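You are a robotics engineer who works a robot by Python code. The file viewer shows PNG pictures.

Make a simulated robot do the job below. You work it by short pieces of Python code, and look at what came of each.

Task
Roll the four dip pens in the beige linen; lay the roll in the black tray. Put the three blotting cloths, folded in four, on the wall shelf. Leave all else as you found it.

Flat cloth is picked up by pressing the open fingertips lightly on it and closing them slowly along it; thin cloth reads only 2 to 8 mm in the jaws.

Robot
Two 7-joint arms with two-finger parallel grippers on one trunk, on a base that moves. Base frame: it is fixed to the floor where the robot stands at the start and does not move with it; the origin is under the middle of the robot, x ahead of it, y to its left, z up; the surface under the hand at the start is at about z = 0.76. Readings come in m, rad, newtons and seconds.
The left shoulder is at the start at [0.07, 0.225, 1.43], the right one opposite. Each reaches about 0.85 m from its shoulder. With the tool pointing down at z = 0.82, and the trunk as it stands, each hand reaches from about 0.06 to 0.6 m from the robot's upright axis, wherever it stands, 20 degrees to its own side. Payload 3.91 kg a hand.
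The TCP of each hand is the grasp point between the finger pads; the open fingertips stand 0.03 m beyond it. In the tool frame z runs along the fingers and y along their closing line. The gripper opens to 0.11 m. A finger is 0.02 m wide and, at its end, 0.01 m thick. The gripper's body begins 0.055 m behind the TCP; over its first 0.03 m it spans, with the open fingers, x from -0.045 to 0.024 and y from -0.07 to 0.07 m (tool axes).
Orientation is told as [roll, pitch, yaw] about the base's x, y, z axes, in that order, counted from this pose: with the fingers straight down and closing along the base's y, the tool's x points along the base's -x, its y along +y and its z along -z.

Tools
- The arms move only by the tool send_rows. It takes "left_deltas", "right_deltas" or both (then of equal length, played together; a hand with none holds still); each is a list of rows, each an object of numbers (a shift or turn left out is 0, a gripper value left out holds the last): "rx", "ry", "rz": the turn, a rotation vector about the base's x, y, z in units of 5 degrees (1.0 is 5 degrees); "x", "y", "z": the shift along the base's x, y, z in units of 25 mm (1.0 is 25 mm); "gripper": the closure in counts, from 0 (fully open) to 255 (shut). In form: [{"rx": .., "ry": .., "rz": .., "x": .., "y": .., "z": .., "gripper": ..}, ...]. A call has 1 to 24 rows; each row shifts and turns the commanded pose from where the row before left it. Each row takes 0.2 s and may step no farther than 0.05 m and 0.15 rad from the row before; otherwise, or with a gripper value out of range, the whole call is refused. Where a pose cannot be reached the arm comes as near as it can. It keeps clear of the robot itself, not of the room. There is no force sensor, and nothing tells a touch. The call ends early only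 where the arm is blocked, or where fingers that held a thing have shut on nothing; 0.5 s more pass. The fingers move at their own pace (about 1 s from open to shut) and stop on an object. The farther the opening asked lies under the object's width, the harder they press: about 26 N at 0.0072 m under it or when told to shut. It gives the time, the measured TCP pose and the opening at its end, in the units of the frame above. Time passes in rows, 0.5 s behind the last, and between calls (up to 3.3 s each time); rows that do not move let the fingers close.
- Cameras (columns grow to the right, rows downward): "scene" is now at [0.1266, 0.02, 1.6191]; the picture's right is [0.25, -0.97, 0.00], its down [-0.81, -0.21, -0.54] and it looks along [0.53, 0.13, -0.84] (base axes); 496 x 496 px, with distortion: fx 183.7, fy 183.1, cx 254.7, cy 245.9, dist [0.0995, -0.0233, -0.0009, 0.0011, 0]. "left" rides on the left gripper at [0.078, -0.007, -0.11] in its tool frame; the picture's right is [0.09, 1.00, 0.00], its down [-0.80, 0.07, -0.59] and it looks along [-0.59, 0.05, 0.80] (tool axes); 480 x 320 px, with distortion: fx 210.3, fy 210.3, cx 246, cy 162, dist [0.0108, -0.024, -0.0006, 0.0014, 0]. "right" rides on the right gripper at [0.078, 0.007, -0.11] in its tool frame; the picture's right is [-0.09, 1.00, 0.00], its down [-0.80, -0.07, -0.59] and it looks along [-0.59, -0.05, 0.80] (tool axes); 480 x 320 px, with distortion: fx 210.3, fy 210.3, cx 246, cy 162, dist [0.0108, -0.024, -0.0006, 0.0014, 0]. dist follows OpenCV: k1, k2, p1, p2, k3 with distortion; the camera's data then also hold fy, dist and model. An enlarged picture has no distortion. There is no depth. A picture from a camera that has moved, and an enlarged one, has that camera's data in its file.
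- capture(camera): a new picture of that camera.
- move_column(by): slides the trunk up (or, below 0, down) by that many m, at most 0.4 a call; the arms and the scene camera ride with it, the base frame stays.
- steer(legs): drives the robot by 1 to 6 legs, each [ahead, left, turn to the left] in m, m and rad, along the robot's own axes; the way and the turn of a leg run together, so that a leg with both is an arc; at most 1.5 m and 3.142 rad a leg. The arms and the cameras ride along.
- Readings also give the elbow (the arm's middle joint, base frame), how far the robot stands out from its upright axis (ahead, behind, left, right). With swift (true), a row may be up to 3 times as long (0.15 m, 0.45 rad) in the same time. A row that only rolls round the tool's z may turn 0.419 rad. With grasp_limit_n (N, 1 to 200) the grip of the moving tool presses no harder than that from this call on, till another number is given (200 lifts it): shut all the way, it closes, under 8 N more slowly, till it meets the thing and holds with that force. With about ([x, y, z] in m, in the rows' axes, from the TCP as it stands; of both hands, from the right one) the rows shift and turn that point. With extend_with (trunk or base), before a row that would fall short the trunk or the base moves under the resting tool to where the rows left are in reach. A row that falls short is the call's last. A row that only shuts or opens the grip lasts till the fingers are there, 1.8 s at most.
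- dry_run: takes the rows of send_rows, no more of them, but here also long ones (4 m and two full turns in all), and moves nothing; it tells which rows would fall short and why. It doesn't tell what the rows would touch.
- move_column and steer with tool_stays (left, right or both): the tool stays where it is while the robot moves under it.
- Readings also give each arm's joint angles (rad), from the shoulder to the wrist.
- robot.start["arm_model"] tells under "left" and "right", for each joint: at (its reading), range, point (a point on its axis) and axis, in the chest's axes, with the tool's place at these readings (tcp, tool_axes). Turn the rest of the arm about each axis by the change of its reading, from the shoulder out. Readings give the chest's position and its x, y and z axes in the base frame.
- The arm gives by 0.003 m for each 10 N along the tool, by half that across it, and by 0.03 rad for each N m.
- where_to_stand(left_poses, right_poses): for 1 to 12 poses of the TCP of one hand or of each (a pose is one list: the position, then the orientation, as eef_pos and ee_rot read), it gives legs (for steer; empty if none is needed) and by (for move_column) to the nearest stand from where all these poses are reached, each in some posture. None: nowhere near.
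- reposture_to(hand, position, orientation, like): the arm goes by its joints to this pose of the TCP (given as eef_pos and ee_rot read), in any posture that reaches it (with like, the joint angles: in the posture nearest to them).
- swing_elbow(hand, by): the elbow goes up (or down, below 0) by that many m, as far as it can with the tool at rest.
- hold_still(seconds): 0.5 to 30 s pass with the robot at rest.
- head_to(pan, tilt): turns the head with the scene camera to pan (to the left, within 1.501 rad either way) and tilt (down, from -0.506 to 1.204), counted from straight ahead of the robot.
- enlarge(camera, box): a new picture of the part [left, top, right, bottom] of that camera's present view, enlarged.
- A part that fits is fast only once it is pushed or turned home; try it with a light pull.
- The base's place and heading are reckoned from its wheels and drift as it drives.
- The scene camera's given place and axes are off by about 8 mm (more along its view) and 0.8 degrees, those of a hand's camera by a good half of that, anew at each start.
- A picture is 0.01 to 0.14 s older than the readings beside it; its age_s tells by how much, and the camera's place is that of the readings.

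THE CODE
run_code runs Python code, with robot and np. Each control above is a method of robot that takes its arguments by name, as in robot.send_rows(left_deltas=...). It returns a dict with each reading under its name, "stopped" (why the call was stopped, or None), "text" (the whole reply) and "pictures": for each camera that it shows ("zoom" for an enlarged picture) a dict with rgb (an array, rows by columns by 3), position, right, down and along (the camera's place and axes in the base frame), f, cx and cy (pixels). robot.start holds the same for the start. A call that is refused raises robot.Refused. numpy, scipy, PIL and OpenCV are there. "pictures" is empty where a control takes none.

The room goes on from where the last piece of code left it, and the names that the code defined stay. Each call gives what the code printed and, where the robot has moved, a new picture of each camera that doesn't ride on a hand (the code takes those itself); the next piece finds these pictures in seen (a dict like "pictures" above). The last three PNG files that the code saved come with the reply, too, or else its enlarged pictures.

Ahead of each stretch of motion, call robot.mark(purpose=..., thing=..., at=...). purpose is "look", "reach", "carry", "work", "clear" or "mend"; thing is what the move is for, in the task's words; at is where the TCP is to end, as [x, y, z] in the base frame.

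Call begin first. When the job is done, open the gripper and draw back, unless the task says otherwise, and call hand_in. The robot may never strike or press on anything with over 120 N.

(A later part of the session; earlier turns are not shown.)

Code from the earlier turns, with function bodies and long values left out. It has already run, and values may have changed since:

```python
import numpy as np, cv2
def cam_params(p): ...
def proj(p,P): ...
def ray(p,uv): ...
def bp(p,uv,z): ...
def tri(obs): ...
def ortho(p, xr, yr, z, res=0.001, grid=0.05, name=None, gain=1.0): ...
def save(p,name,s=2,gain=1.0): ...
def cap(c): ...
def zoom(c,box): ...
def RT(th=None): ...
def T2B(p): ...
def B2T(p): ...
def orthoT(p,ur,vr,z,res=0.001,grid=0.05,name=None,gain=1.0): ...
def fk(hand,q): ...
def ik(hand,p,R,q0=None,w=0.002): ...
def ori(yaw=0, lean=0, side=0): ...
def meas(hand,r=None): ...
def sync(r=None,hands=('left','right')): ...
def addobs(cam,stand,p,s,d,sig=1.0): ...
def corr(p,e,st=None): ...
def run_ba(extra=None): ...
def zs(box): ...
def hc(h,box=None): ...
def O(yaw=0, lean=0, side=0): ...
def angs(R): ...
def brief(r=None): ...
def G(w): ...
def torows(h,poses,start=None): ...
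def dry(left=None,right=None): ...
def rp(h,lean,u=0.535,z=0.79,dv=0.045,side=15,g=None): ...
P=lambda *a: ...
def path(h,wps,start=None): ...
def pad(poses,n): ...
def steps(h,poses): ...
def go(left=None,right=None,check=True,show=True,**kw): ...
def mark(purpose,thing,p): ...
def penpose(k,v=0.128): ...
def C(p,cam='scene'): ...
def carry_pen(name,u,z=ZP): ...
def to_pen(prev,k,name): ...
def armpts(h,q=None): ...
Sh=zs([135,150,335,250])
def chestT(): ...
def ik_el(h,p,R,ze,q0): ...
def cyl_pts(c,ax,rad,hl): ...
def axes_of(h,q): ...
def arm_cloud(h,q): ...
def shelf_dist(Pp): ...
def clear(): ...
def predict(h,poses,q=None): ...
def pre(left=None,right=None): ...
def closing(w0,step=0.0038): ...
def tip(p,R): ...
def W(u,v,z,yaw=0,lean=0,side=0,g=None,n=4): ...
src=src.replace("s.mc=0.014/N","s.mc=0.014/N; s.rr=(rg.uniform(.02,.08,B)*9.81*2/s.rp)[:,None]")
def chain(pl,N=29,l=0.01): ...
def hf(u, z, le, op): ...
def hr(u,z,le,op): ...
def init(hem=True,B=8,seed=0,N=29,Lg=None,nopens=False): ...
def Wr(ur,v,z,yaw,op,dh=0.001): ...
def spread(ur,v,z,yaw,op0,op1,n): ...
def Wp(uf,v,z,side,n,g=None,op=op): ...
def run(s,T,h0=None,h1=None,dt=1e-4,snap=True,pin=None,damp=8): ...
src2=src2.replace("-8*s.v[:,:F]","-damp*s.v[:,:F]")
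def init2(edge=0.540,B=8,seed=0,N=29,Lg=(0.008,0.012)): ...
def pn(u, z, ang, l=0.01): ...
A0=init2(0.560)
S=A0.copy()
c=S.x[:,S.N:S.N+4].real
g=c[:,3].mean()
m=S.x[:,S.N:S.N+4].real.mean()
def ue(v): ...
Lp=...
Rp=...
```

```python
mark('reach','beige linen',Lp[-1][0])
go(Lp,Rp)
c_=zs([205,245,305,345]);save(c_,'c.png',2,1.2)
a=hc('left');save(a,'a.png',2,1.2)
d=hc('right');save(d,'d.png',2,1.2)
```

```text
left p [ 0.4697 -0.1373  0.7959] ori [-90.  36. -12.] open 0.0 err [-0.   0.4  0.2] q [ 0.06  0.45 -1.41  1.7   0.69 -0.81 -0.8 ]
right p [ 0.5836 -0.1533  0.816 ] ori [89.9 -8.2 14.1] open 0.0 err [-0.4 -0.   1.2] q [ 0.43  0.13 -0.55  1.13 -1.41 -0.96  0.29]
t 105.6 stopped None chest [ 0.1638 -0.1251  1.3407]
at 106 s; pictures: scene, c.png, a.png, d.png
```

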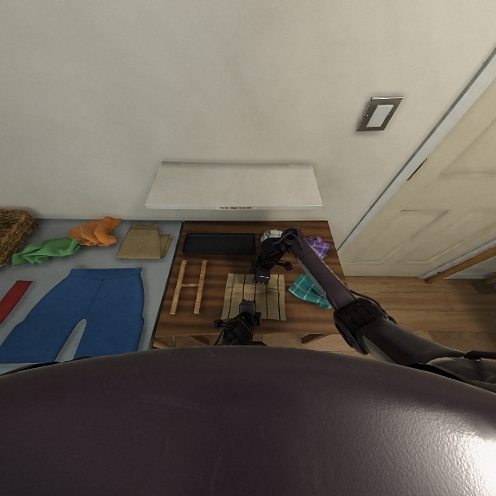

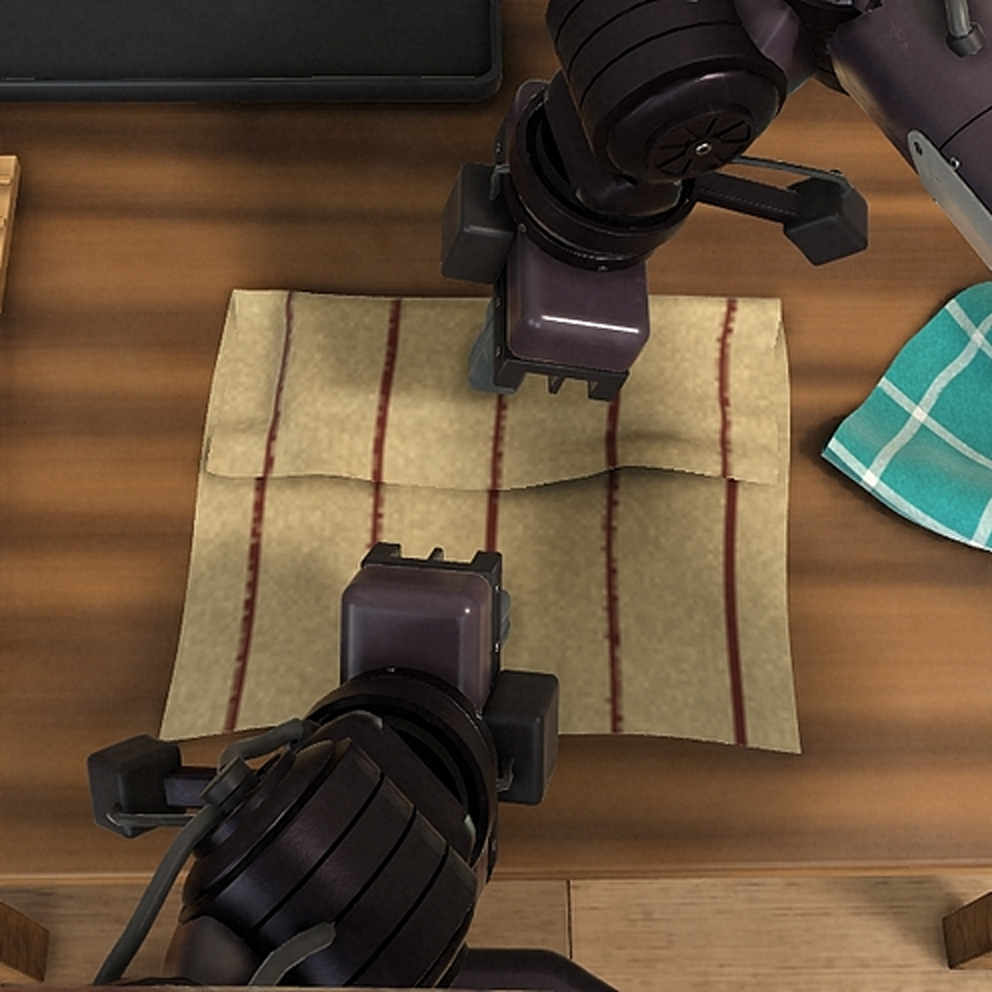

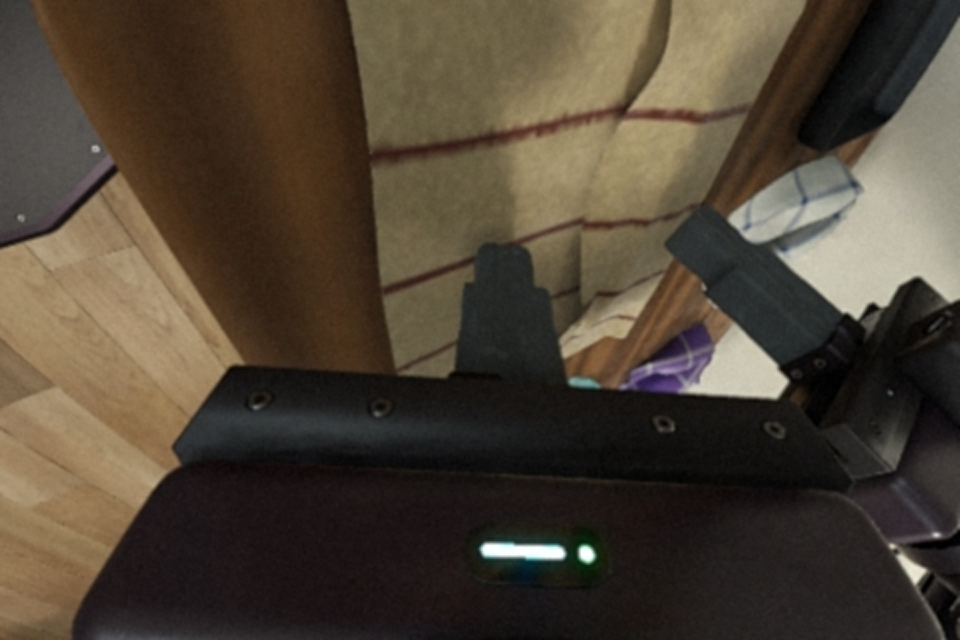

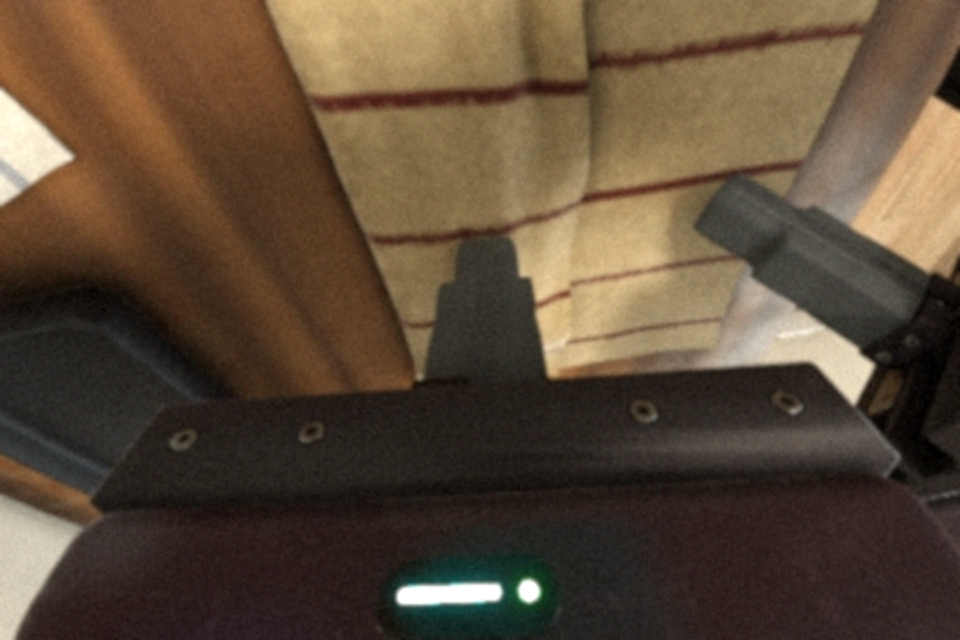

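```python
print(bp(c_,np.array([(207,470),(495,490),(770,484),(160,740),(800,752),(600,735)])/2,0.762))
go(path('left',[W(0.487,-0.144,0.7645,-90,36,-12,None,3)]),path('right',[W(0.578,-0.146,0.7765,90,-8,14,None,3)]))
a=hc('left',[200,60,420,200]);save(a,'a.png',2,1.2)
d=hc('right',[200,60,420,200]);save(d,'d.png',2,1.2)
```

```text
[[ 0.5449 -0.0269  0.762 ]
 [ 0.5376 -0.1479  0.762 ]
 [ 0.5413 -0.2635  0.762 ]
 [ 0.4375 -0.0181  0.762 ]
 [ 0.435  -0.267   0.762 ]
 [ 0.4407 -0.1892  0.762 ]]
left p [ 0.4695 -0.1373  0.7915] ori [-89.9  36.2 -12.1] open 0.0 err [-0.2  0.5  3.3] q [ 0.06  0.44 -1.41  1.68  0.68 -0.8  -0.79]
right p [ 0.5816 -0.1532  0.8066] ori [89.9 -8.  14.1] open 0.0 err [-0.5  0.1  1.3] q [ 0.42  0.13 -0.56  1.12 -1.36 -0.95  0.24]
t 107.0 stopped None chest [ 0.1626 -0.1246  1.3408]
at 107 s; pictures: scene, a.png, d.png
```

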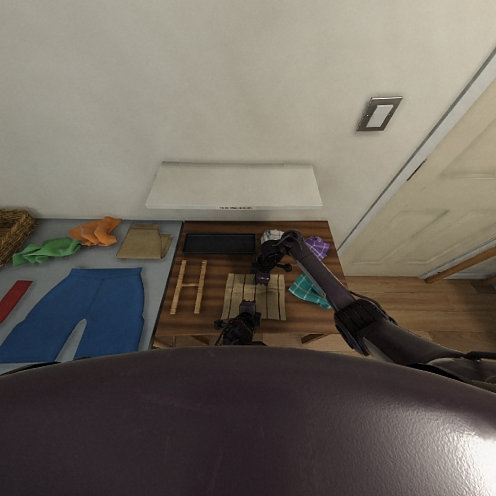

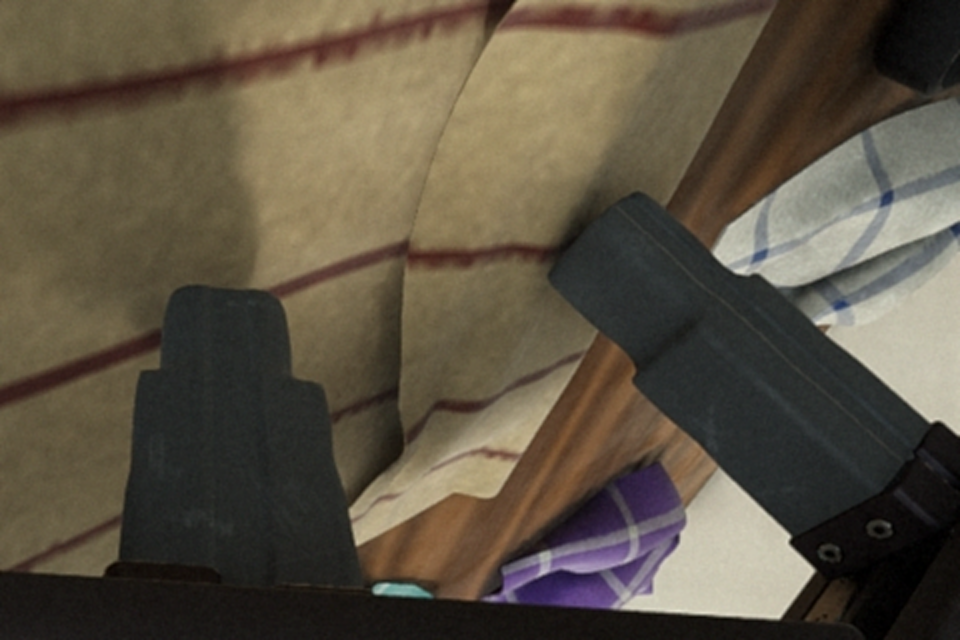

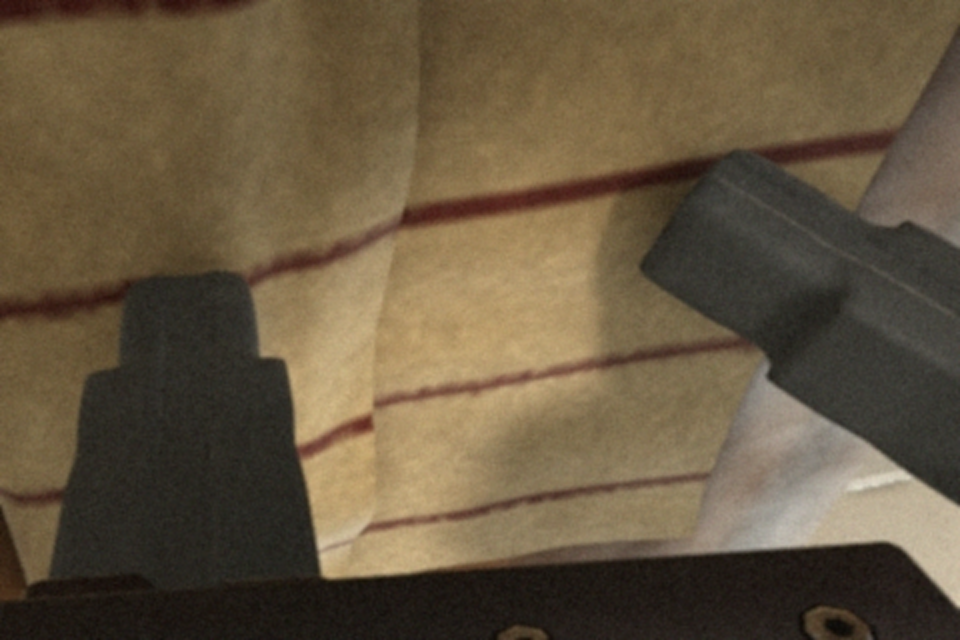

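```python
mark('work','beige linen',W(0.442,-0.144,0.766,-90,36,-12)[0])
go(path('left',[W(0.487,-0.144,0.7660,-90,36,-12,None,2),W(0.444,-0.144,0.7660,-90,36,-12,None,9)]),path('right',[W(0.578,-0.146,0.7753,90,-8,14,None,2)]))
c_=zs([205,245,305,345]);save(c_,'c.png',2,1.2)
a=hc('left',[200,20,420,200]);save(a,'a.png',2,1.2)
d=hc('right',[160,20,420,200]);save(d,'d.png',2,1.2)
```

```text
left p [ 0.4294 -0.1381  0.7917] ori [-89.9  36.3 -12.1] open 0.0 err [ 2.7 -0.3  2. ] q [ 0.01  0.44 -1.49  1.7   0.83 -0.77 -0.86]
right p [ 0.5818 -0.1543  0.8058] ori [89.9 -8.2 14.1] open 0.0 err [-0.2 -1.   1.7] q [ 0.42  0.13 -0.56  1.11 -1.36 -0.95  0.24]
t 109.4 stopped None chest [ 0.163  -0.1251  1.3408]
at 110 s; pictures: scene, c.png, a.png, d.png
```

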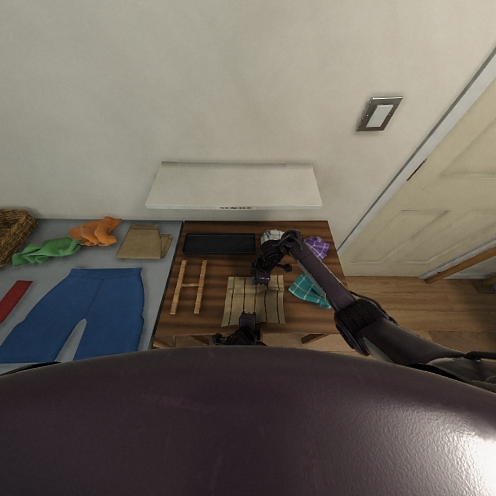

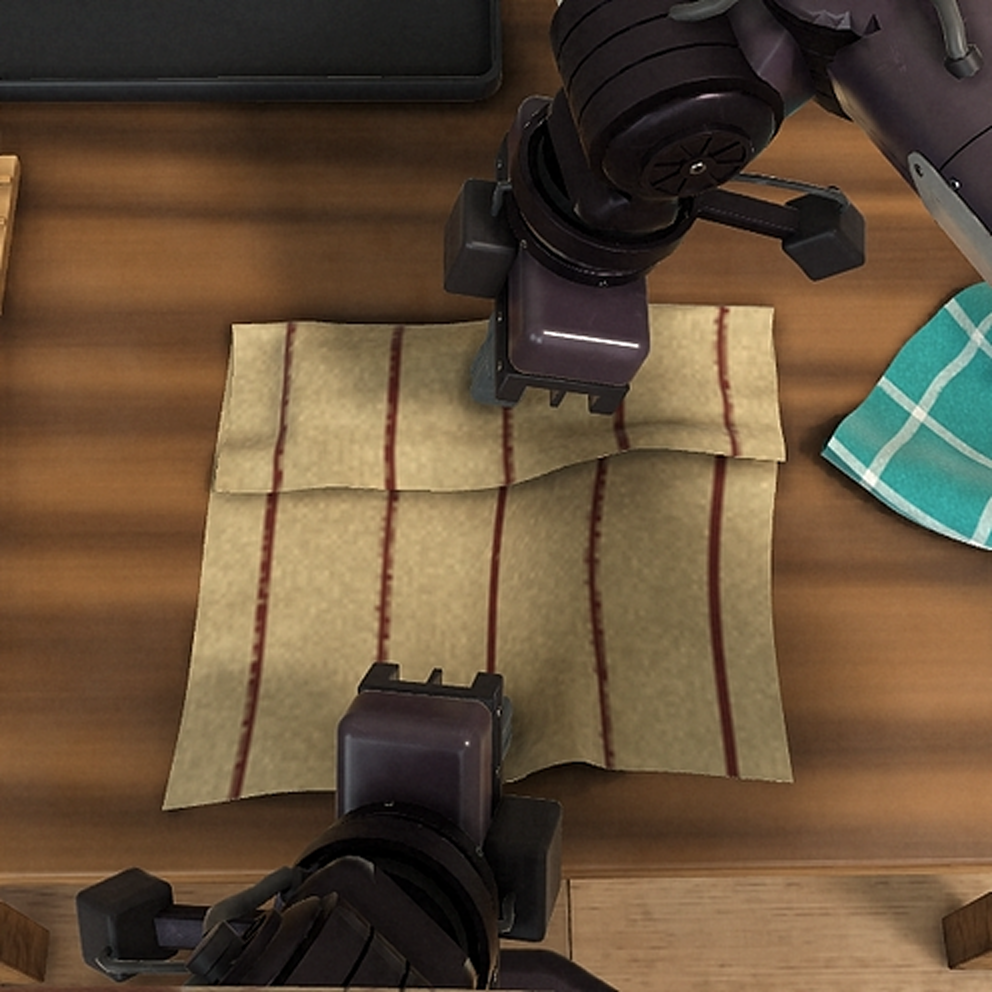

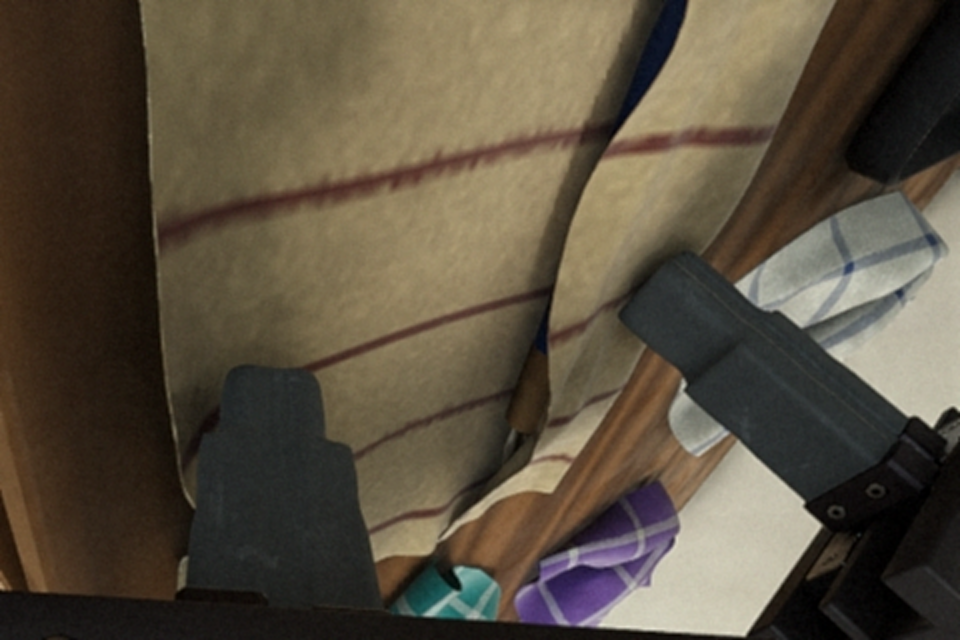

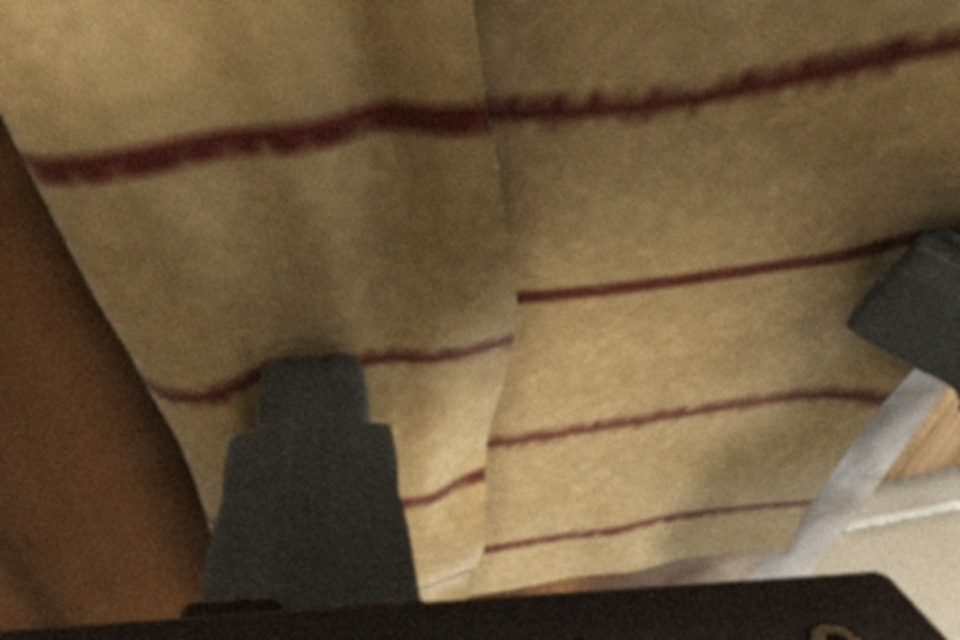

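```python
print('near edge',bp(c_,np.array([(162,810),(236,798),(330,790),(513,782),(610,768),(733,777),(793,782)])/2,0.760).round(3).tolist())
print('flap edge',bp(c_,np.array([(213,490),(272,492),(388,488),(505,486),(625,450),(735,457),(786,461)])/2,0.772).round(3).tolist())
print('fold',bp(c_,np.array([(232,324),(400,326),(660,305),(773,308)])/2,0.77).round(3).tolist())
print('blue front',bp(a,np.array([(662,5),(640,60),(620,115),(536,345),(507,420)])/2,0.767).round(3).tolist())
print(tri([(a,(607/2,152/2)),(c_,(505/2,486/2))]),tri([(a,(550/2,342/2)),(c_,(625/2,450/2))]),tri([(d,(490/2,120/2)),(c_,(625/2,450/2))]),tri([(d,(512/2,341/2)),(c_,(505/2,486/2))]))
```

```text
near edge [[0.412, -0.021, 0.76], [0.417, -0.049, 0.76], [0.42, -0.085, 0.76], [0.423, -0.155, 0.76], [0.429, -0.193, 0.76], [0.426, -0.241, 0.76], [0.424, -0.264, 0.76]]
flap edge [[0.533, -0.032, 0.772], [0.532, -0.056, 0.772], [0.535, -0.104, 0.772], [0.536, -0.152, 0.772], [0.552, -0.202, 0.772], [0.549, -0.248, 0.772], [0.548, -0.269, 0.772]]
fold [[0.607, -0.033, 0.77], [0.607, -0.106, 0.77], [0.618, -0.22, 0.77], [0.617, -0.27, 0.77]]
blue front [[0.538, -0.077, 0.767], [0.539, -0.087, 0.767], [0.541, -0.098, 0.767], [0.55, -0.165, 0.767], [0.553, -0.197, 0.767]]
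(array([ 0.551 , -0.133 ,  0.7551]), [0.021346505046329588, 0.021346505046329477]) (array([ 0.5673, -0.1917,  0.7558]), [0.015299403576276311, 0.015299403576276425]) (array([ 0.5475, -0.2009,  0.7842]), [0.00012510334456487072, 0.00012510334456496044]) (array([ 0.5351, -0.1516,  0.7749]), [0.00030867130330857, 0.00030867130330857807])
at 110 s; pictures: none, as the robot has not moved
```

```python
mark('work','beige linen',W(0.598,-0.146,0.7753,90,-8,14)[0])
go(None,path('right',[W(0.598,-0.147,0.7755,90,-5,14,None,5)]),show=False)
Lp=path('left',[W(0.445,-0.135,0.778,-90,37,-10,None,3),W(0.458,-0.075,0.78,-90,38,-3,None,5),W(0.462,-0.066,0.7655,-90,38,0,None,6)])
Rp=path('right',[W(0.592,-0.152,0.80,90,0,12,None,3),W(0.50,-0.21,0.80,90,28,4,None,6),W(0.474,-0.222,0.7645,90,38,0,None,5)])
pre(Lp,Rp)
mark('reach','beige linen',Rp[-1][0])
go(Lp,Rp)
c_=zs([205,245,305,345]);save(c_,'c.png',2,1.2)
a=hc('left');save(a,'a.png',2,1.2)
d=hc('right');save(d,'d.png',2,1.2)
```

```text
left min shelf 0.357 maxerr 0.0 qend [ 0.01  0.49 -1.5   1.7   1.07 -0.85 -1.01] min j6 -0.85
right min shelf 0.057 maxerr 0.0 qend [ 0.57  0.59 -2.11  1.76  0.96 -1.1  -0.42] min j6 -1.11
every row is in reach
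left p [ 0.4432 -0.0662  0.7906] ori [-90.3  38.   -0.2] open 0.0 err [-0.3 -0.2  1.5] q [ 0.02  0.5  -1.51  1.71  1.06 -0.85 -1.01]
right p [ 0.4562 -0.2223  0.7899] ori [89.8 38.3  0.1] open 0.0 err [ 0.7 -0.3  1.8] q [ 0.54  0.6  -2.08  1.76  0.97 -1.08 -0.46]
t 114.5 stopped None chest [ 0.1616 -0.1252  1.3408]
at 114 s; pictures: scene, c.png, a.png, d.png
```

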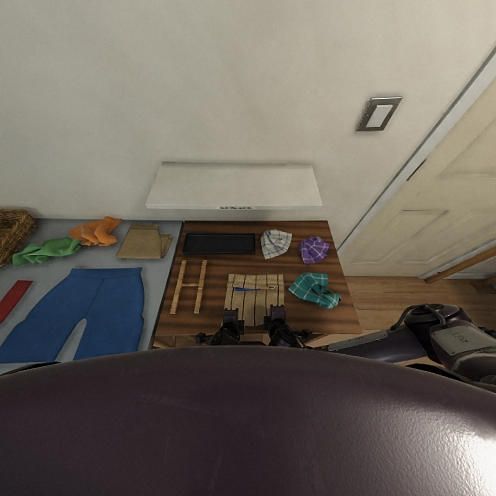

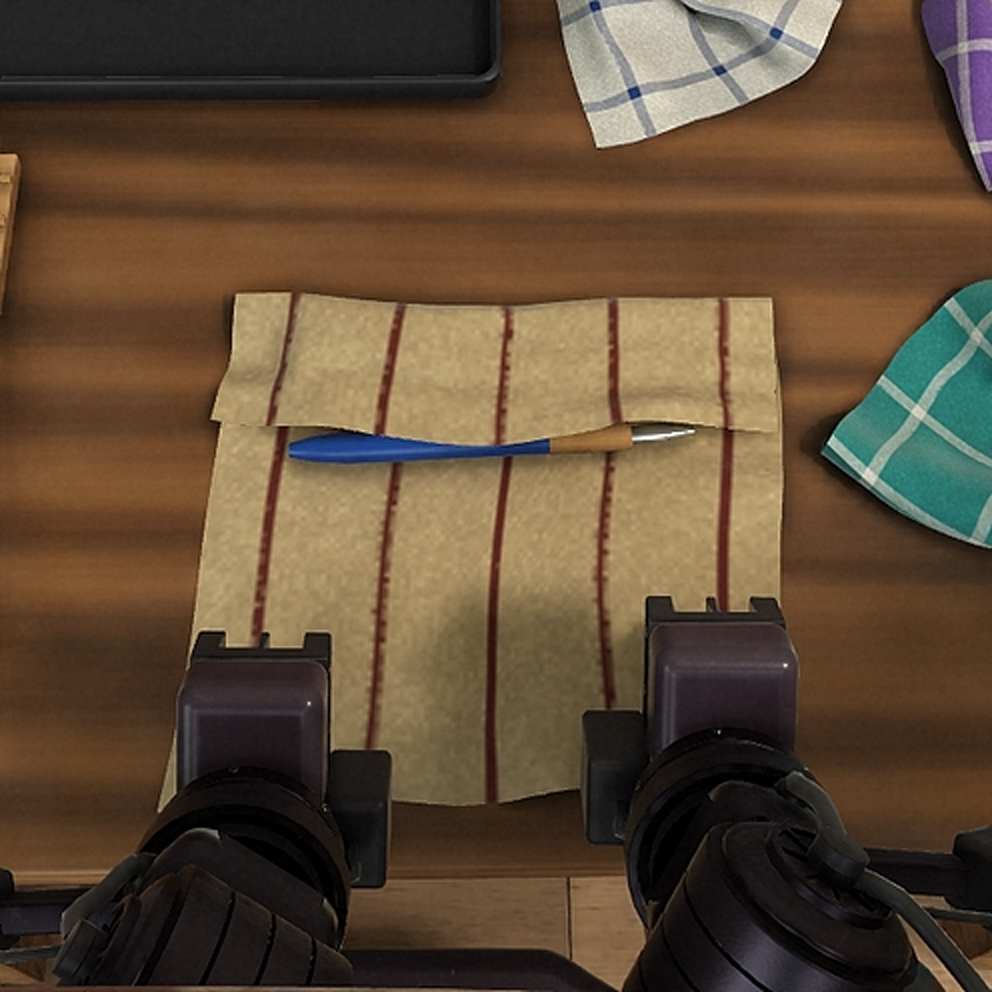

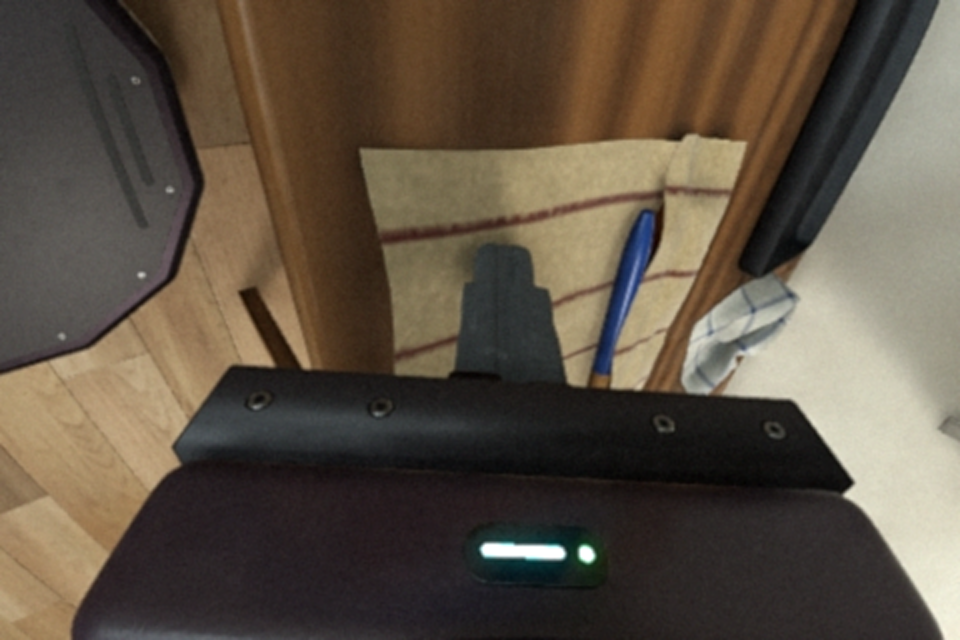

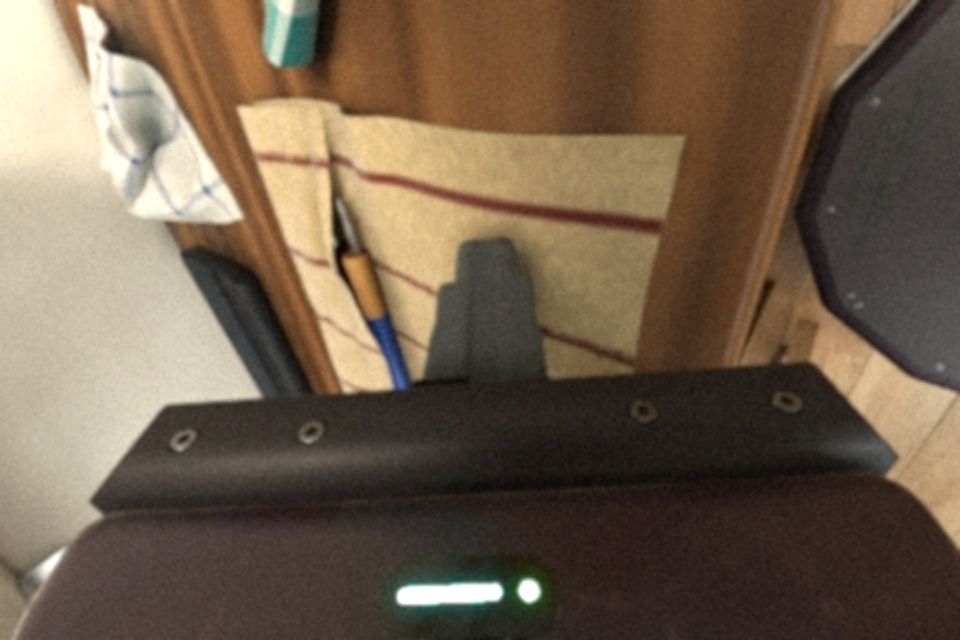

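```python
eL=bp(a,np.array([(361,149),(383,241),(395,320)])/2,0.759); eR=bp(d,np.array([(686,135),(661,226),(640,330)])/2,0.759); print(eL,eR)
print('table edge',bp(a,np.array([(232,60),(290,300)])/2,0.755),bp(d,np.array([(825,60),(760,290)])/2,0.755))
dl=eL[1:,0].mean()-(ue(-0.066)-0.022); dr=eR[1:,0].mean()-(ue(-0.222)-0.022); print(dl,dr)
mark('work','beige linen',W(0.462-dl,-0.065,0.7655,-90,38,0)[0])
go(path('left',[W(0.462-dl-0.003,-0.065,0.7655,-90,38,0,None,9)]),path('right',[W(0.474-dr-0.003,-0.224,0.7645,90,38,0,None,9)]))
c_=zs([205,255,305,355]);save(c_,'c.png',2,1.2)
a=hc('left');save(a,'a.png',2,1.2)
d=hc('right');save(d,'d.png',2,1.2)
```

```text
[[ 0.4138 -0.02    0.759 ]
 [ 0.4179 -0.0478  0.759 ]
 [ 0.42   -0.0792  0.759 ]] [[ 0.4156 -0.2679  0.759 ]
 [ 0.418  -0.245   0.759 ]
 [ 0.4194 -0.2097  0.759 ]]
table edge [[ 0.3885 -0.0001  0.755 ]
 [ 0.3884 -0.0619  0.755 ]] [[ 0.3934 -0.2823  0.755 ]
 [ 0.3919 -0.231   0.755 ]]
0.049994502545432196 0.046600427760237983
left p [ 0.3915 -0.0652  0.7905] ori [-90.3  38.1  -0.3] open 0.0 err [ 1.  -0.2  1.4] q [-0.06  0.49 -1.59  1.72  1.22 -0.78 -1.08]
right p [ 0.4069 -0.2245  0.7899] ori [89.8 38.3  0. ] open 0.0 err [ 1.  -0.5  1.8] q [ 0.41  0.57 -2.11  1.76  1.26 -1.03 -0.7 ]
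t 116.7 stopped None chest [ 0.1616 -0.1254  1.3398]
at 117 s; pictures: scene, c.png, a.png, d.png
```

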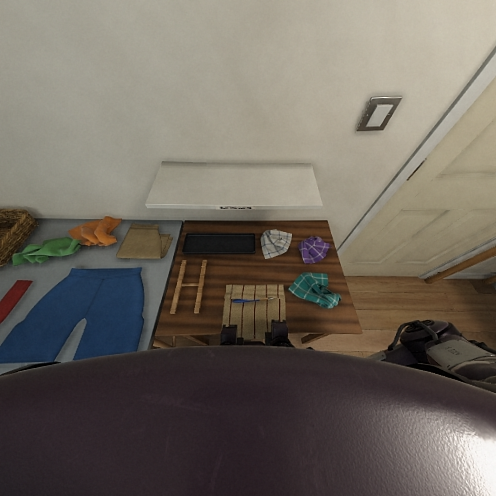

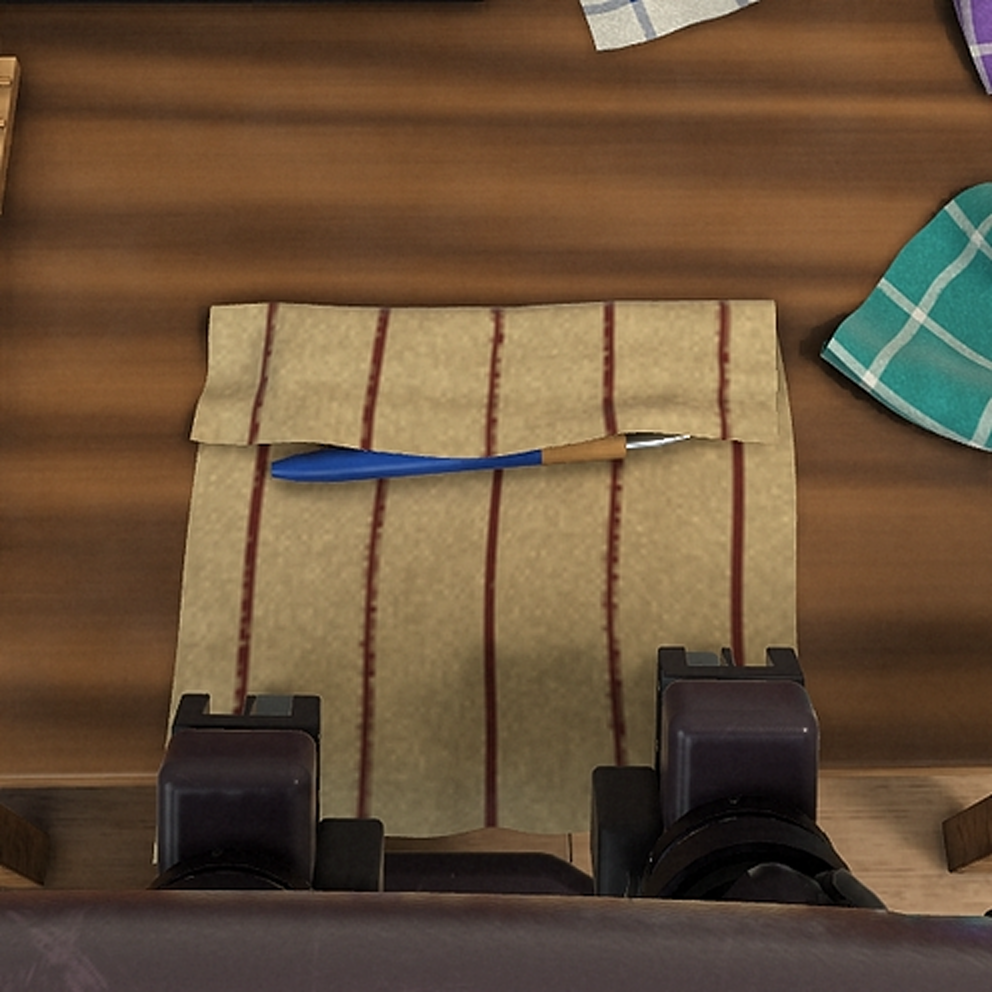

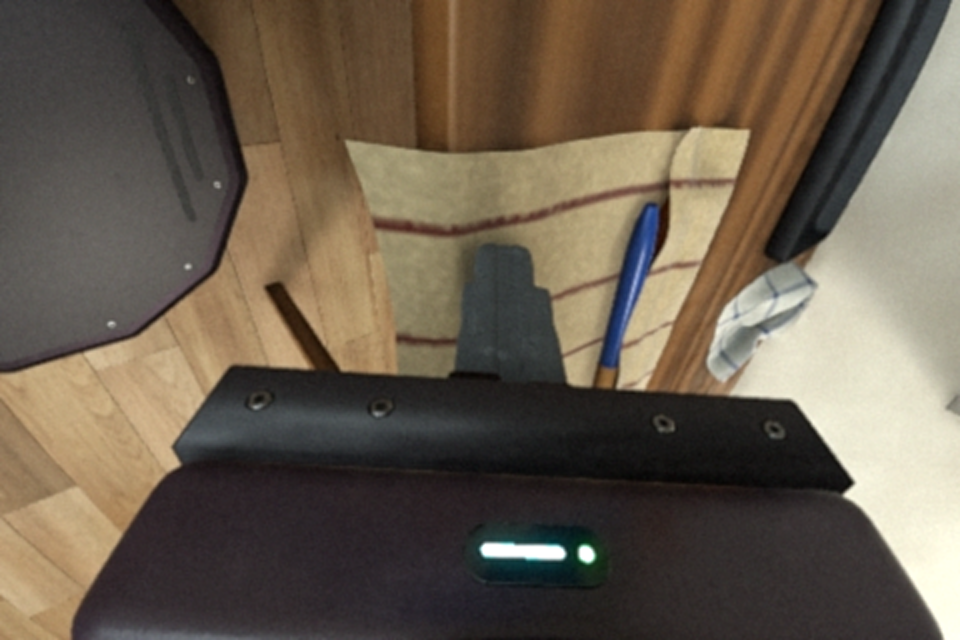

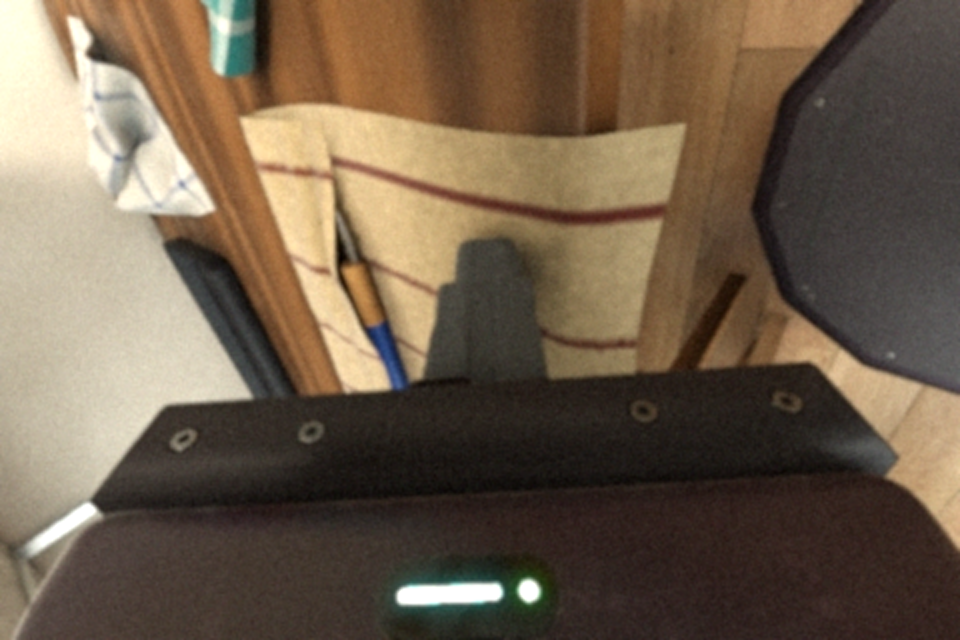

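```python
print('edge top',bp(a,np.array([(450,60),(455,140)])/2,0.757),bp(d,np.array([(585,60),(580,125)])/2,0.757))
for z in (0.758,0.752,0.746,0.74):
    print(z,bp(a,np.array([(374,223),(398,340)])/2,z).round(4).tolist(),bp(d,np.array([(664,210),(637,344)])/2,z).round(4).tolist(),bp(c_,(490/2,828/2),z).round(4).tolist())
print('blue',bp(c_,np.array([(290,467),(600,450)])/2,0.768).round(3).tolist(),'fold',bp(c_,np.array([(275,303),(500,309),(725,301)])/2,0.77).round(3).tolist())
```

```text
edge top [[ 0.3913  0.0013  0.757 ]
 [ 0.3937 -0.0198  0.757 ]] [[ 0.3943 -0.2854  0.757 ]
 [ 0.3951 -0.2704  0.757 ]]
0.758 [[0.3643, -0.0407, 0.758], [0.3694, -0.0885, 0.758]] [[0.3691, -0.2513, 0.758], [0.3709, -0.2051, 0.758]] [[0.373, -0.1469, 0.758]]
0.752 [[0.3669, -0.0436, 0.752], [0.3723, -0.0939, 0.752]] [[0.371, -0.2488, 0.752], [0.3728, -0.2001, 0.752]] [[0.3737, -0.147, 0.752]]
0.746 [[0.3695, -0.0464, 0.746], [0.3752, -0.0993, 0.746]] [[0.3728, -0.2463, 0.746], [0.3748, -0.1952, 0.746]] [[0.3743, -0.1471, 0.746]]
0.74 [[0.3721, -0.0493, 0.74], [0.378, -0.1047, 0.74]] [[0.3747, -0.2439, 0.74], [0.3767, -0.1902, 0.74]] [[0.375, -0.1471, 0.74]]
blue [[0.503, -0.065, 0.768], [0.511, -0.191, 0.768]] fold [[0.572, -0.054, 0.77], [0.57, -0.15, 0.77], [0.575, -0.246, 0.77]]
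at 117 s; pictures: none, as the robot has not moved
```

```python
for side in (0,15,30):
  for lean in (55,65,75,85):
    L2_=[W(0.385,-0.066,0.785,-90,45,-side/2)[:3],W(0.375,-0.066,0.76,-90,lean,-side)[:3],W(0.385,-0.066,0.748,-90,lean,-side)[:3],W(0.42,-0.066,0.85,-90,40,-side)[:3],W(0.51,-0.066,0.90,-90,15,-side)[:3],W(0.64,-0.066,0.79,-90,0,-side)[:3]]
    R2_=[W(0.385,-0.226,0.785,90,45,side/2)[:3],W(0.375,-0.226,0.76,90,lean,side)[:3],W(0.388,-0.226,0.748,90,lean,side)[:3],W(0.42,-0.226,0.85,90,40,side)[:3],W(0.51,-0.226,0.90,90,15,side)[:3],W(0.64,-0.226,0.79,90,0,side)[:3]]
    t=dry(L2_,R2_); print(side,lean,[x[:150] for x in t.split('\n')])
```

```text
0 55 ["left hand would fall short: row 2, 3, 5, 6 (row 2: the arm would meet the robot's body; short by 0.023 m and 0.122 rad; another posture of the arm rea", "right hand would fall short: row 5 (row 5: the arm would meet the robot's body; short by 0.056 m and 0.209 rad; another posture of the arm reaches the"]
0 65 ["left hand would fall short: row 2, 3, 4, 5, 6 (row 2: the arm would meet the robot's body; short by 0.031 m and 0.279 rad; another posture of the arm ", "right hand would fall short: row 2, 3 (row 2: the arm would meet the robot's body; short by 0.017 m and 0.175 rad; another posture of the arm reaches "]
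0 75 ["left hand would fall short: row 2, 3, 4, 5, 6 (row 2: the arm would meet the robot's body; short by 0.037 m and 0.454 rad; another posture of the arm ", "right hand would fall short: row 2, 3, 4 (row 2: the arm would meet the robot's body; short by 0.026 m and 0.314 rad; another posture of the arm reach"]
0 85 ["left hand would fall short: row 2, 3, 4, 5, 6 (row 2: the arm would meet the robot's body; short by 0.043 m and 0.628 rad; another posture of the arm ", "right hand would fall short: row 2, 3, 4 (row 2: the arm would meet the robot's body; short by 0.033 m and 0.489 rad; another posture of the arm reach"]
15 55 ['every row is in reach']
15 65 ['every row is in reach']
15 75 ["left hand would fall short: row 6 (row 6: the arm would meet the robot's body; short by 0.147 m and 0.209 rad; another posture of the arm reaches the "]
15 85 ["left hand would fall short: row 6 (row 6: the arm would meet the robot's body; short by 0.145 m and 0.209 rad; another posture of the arm reaches the "]
30 55 ['every row is in reach']
30 65 ['every row is in reach']
30 75 ['every row is in reach']
30 85 ['every row is in reach']
at 117 s; pictures: scene
```

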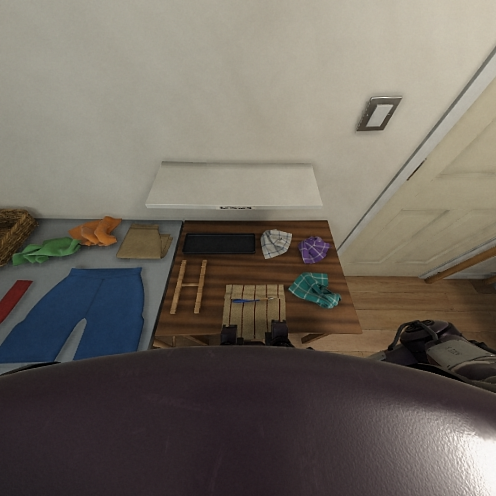

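```python
SD=22; LE=78
Lp=path('left',[W(0.40,-0.063,0.78,-90,44,-6,None,3),W(0.362,-0.058,0.772,-90,66,-18,G(0.04),5),W(0.358,-0.058,0.752,-90,LE,-SD,None,4),W(0.383,-0.058,0.750,-90,LE,-SD,None,4)])
Rp=path('right',[W(0.412,-0.226,0.78,90,44,6,None,3),W(0.365,-0.232,0.772,90,66,18,G(0.04),5),W(0.360,-0.232,0.752,90,LE,SD,None,4),W(0.386,-0.232,0.750,90,LE,SD,None,4)])
pre(Lp,Rp)
for h,ps in (('left',Lp),('right',Rp)): print(armpts(h,predict(h,ps)[-1][0])[1][3:6].round(3).tolist())
mark('reach','beige linen',Lp[-1][0])
go(Lp,Rp)
a=hc('left',[120,20,380,190]);save(a,'a.png',2,1.2)
d=hc('right',[110,20,370,190]);save(d,'d.png',2,1.2)
```

```text
left min shelf 0.413 maxerr 0.0 qend [-0.18  0.35 -1.65  0.95  1.39  0.25 -0.63] min j6 -0.76
right min shelf 0.383 maxerr 0.0 qend [-0.19  0.44 -1.63  1.    1.39  0.28 -0.59] min j6 -1.01
every row is in reach
[[0.175, 0.182, 1.057], [0.112, 0.037, 0.819], [0.181, 0.024, 0.793]]
[[0.175, -0.46, 1.065], [0.116, -0.326, 0.82], [0.185, -0.315, 0.793]]
left p [ 0.356  -0.0464  0.756 ] ori [-90.3  77.8 -22.2] open 0.04 err [0.2 0.4 0.2] q [-0.32  0.36 -1.35  1.05  1.2   0.47 -0.78]
right p [ 0.3588 -0.2436  0.756 ] ori [89.8 78.2 22.1] open 0.04 err [ 0.  -0.3  0.2] q [-0.25  0.44 -1.5   1.02  1.32  0.38 -0.63]
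t 120.9 stopped None chest [ 0.1602 -0.1254  1.3407]
at 121 s; pictures: scene, a.png, d.png
```

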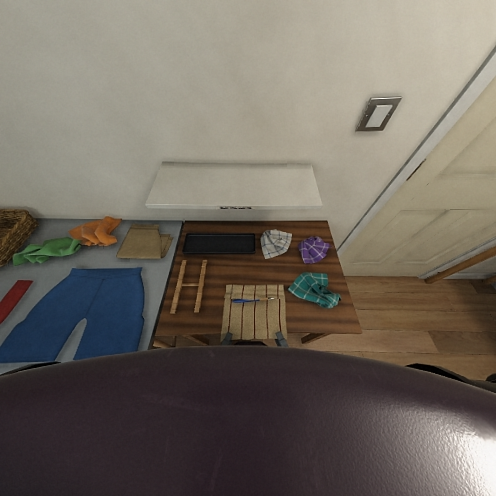

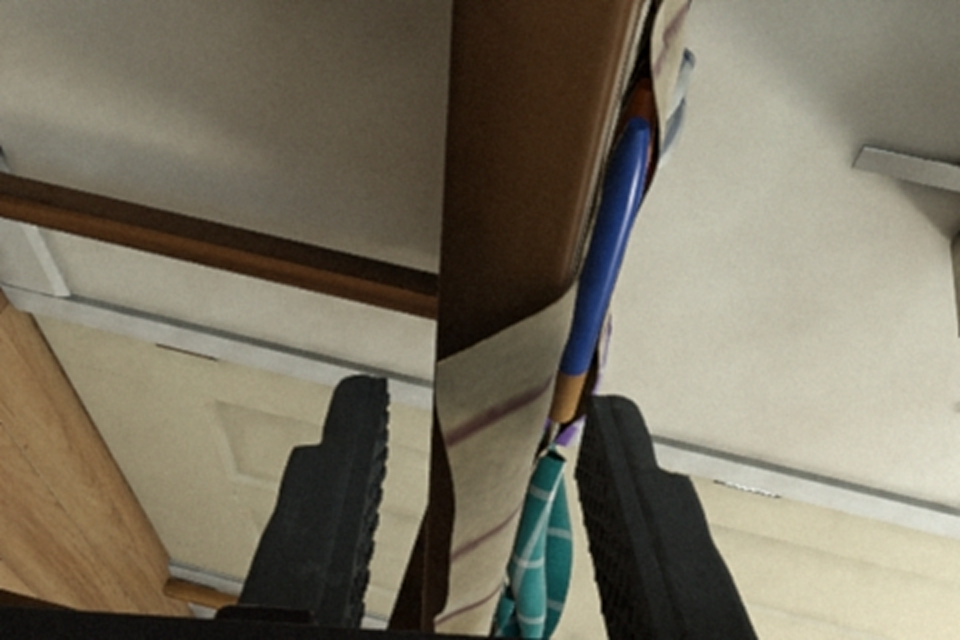

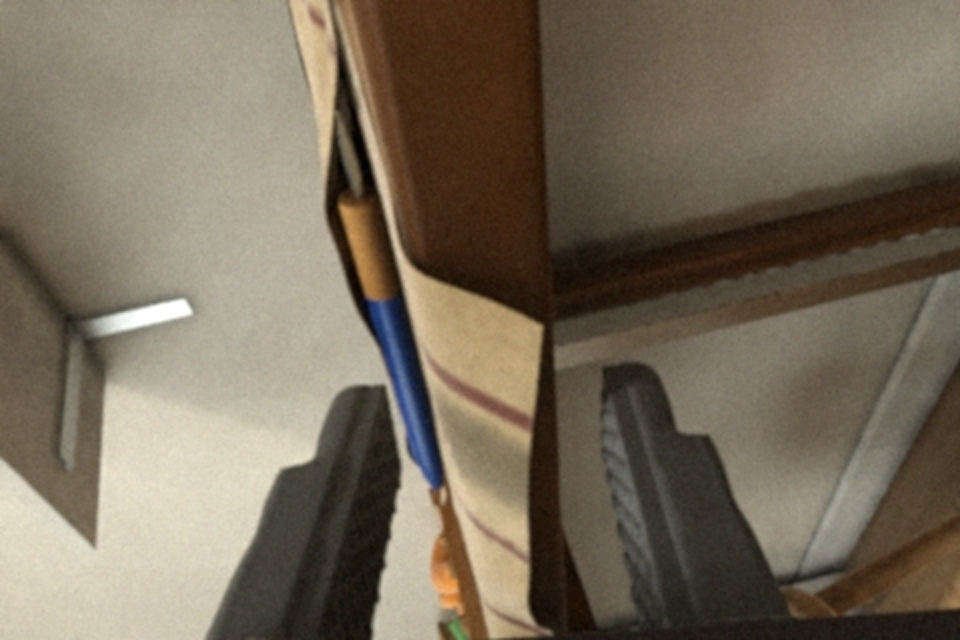

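```python
ShR=hc('right'); ShL=hc('left'); ShRz=d
Xs=tri([(d,(95/2,545/2)),(Sh,(56/2,537/2))]); print('shelf FL bottom',Xs)
Lp=path('left',[W(0.383,-0.058,0.757,-90,LE,-SD,[G(0.028),G(0.014),255,None],4)])
Rp=path('right',[W(0.386,-0.232,0.757,90,LE,SD,[G(0.028),G(0.014),255,None],4)])
go(Lp,Rp)
a=hc('left',[120,20,380,190]);save(a,'a.png',2,1.2)
d=hc('right',[110,20,370,190]);save(d,'d.png',2,1.2)
c_=zs([205,255,305,355]);save(c_,'c.png',2,1.2)
```

```text
shelf FL bottom (array([0.7139, 0.1983, 1.0696]), [0.0015351978724936124, 0.0015351978724936297])
left p [ 0.356  -0.0464  0.7625] ori [-90.3  77.8 -22.2] open 0.0018 err [ 0.2  0.4 -0.3] q [-0.32  0.39 -1.36  1.1   1.2   0.45 -0.8 ]
right p [ 0.3588 -0.244   0.7636] ori [89.8 78.2 22.1] open 0.0018 err [ 0.  -0.8  0.8] q [-0.31  0.47 -1.39  1.11  1.24  0.44 -0.71]
t 122.0 stopped None chest [ 0.16   -0.1255  1.3405]
at 122 s; pictures: scene, a.png, d.png, c.png
```

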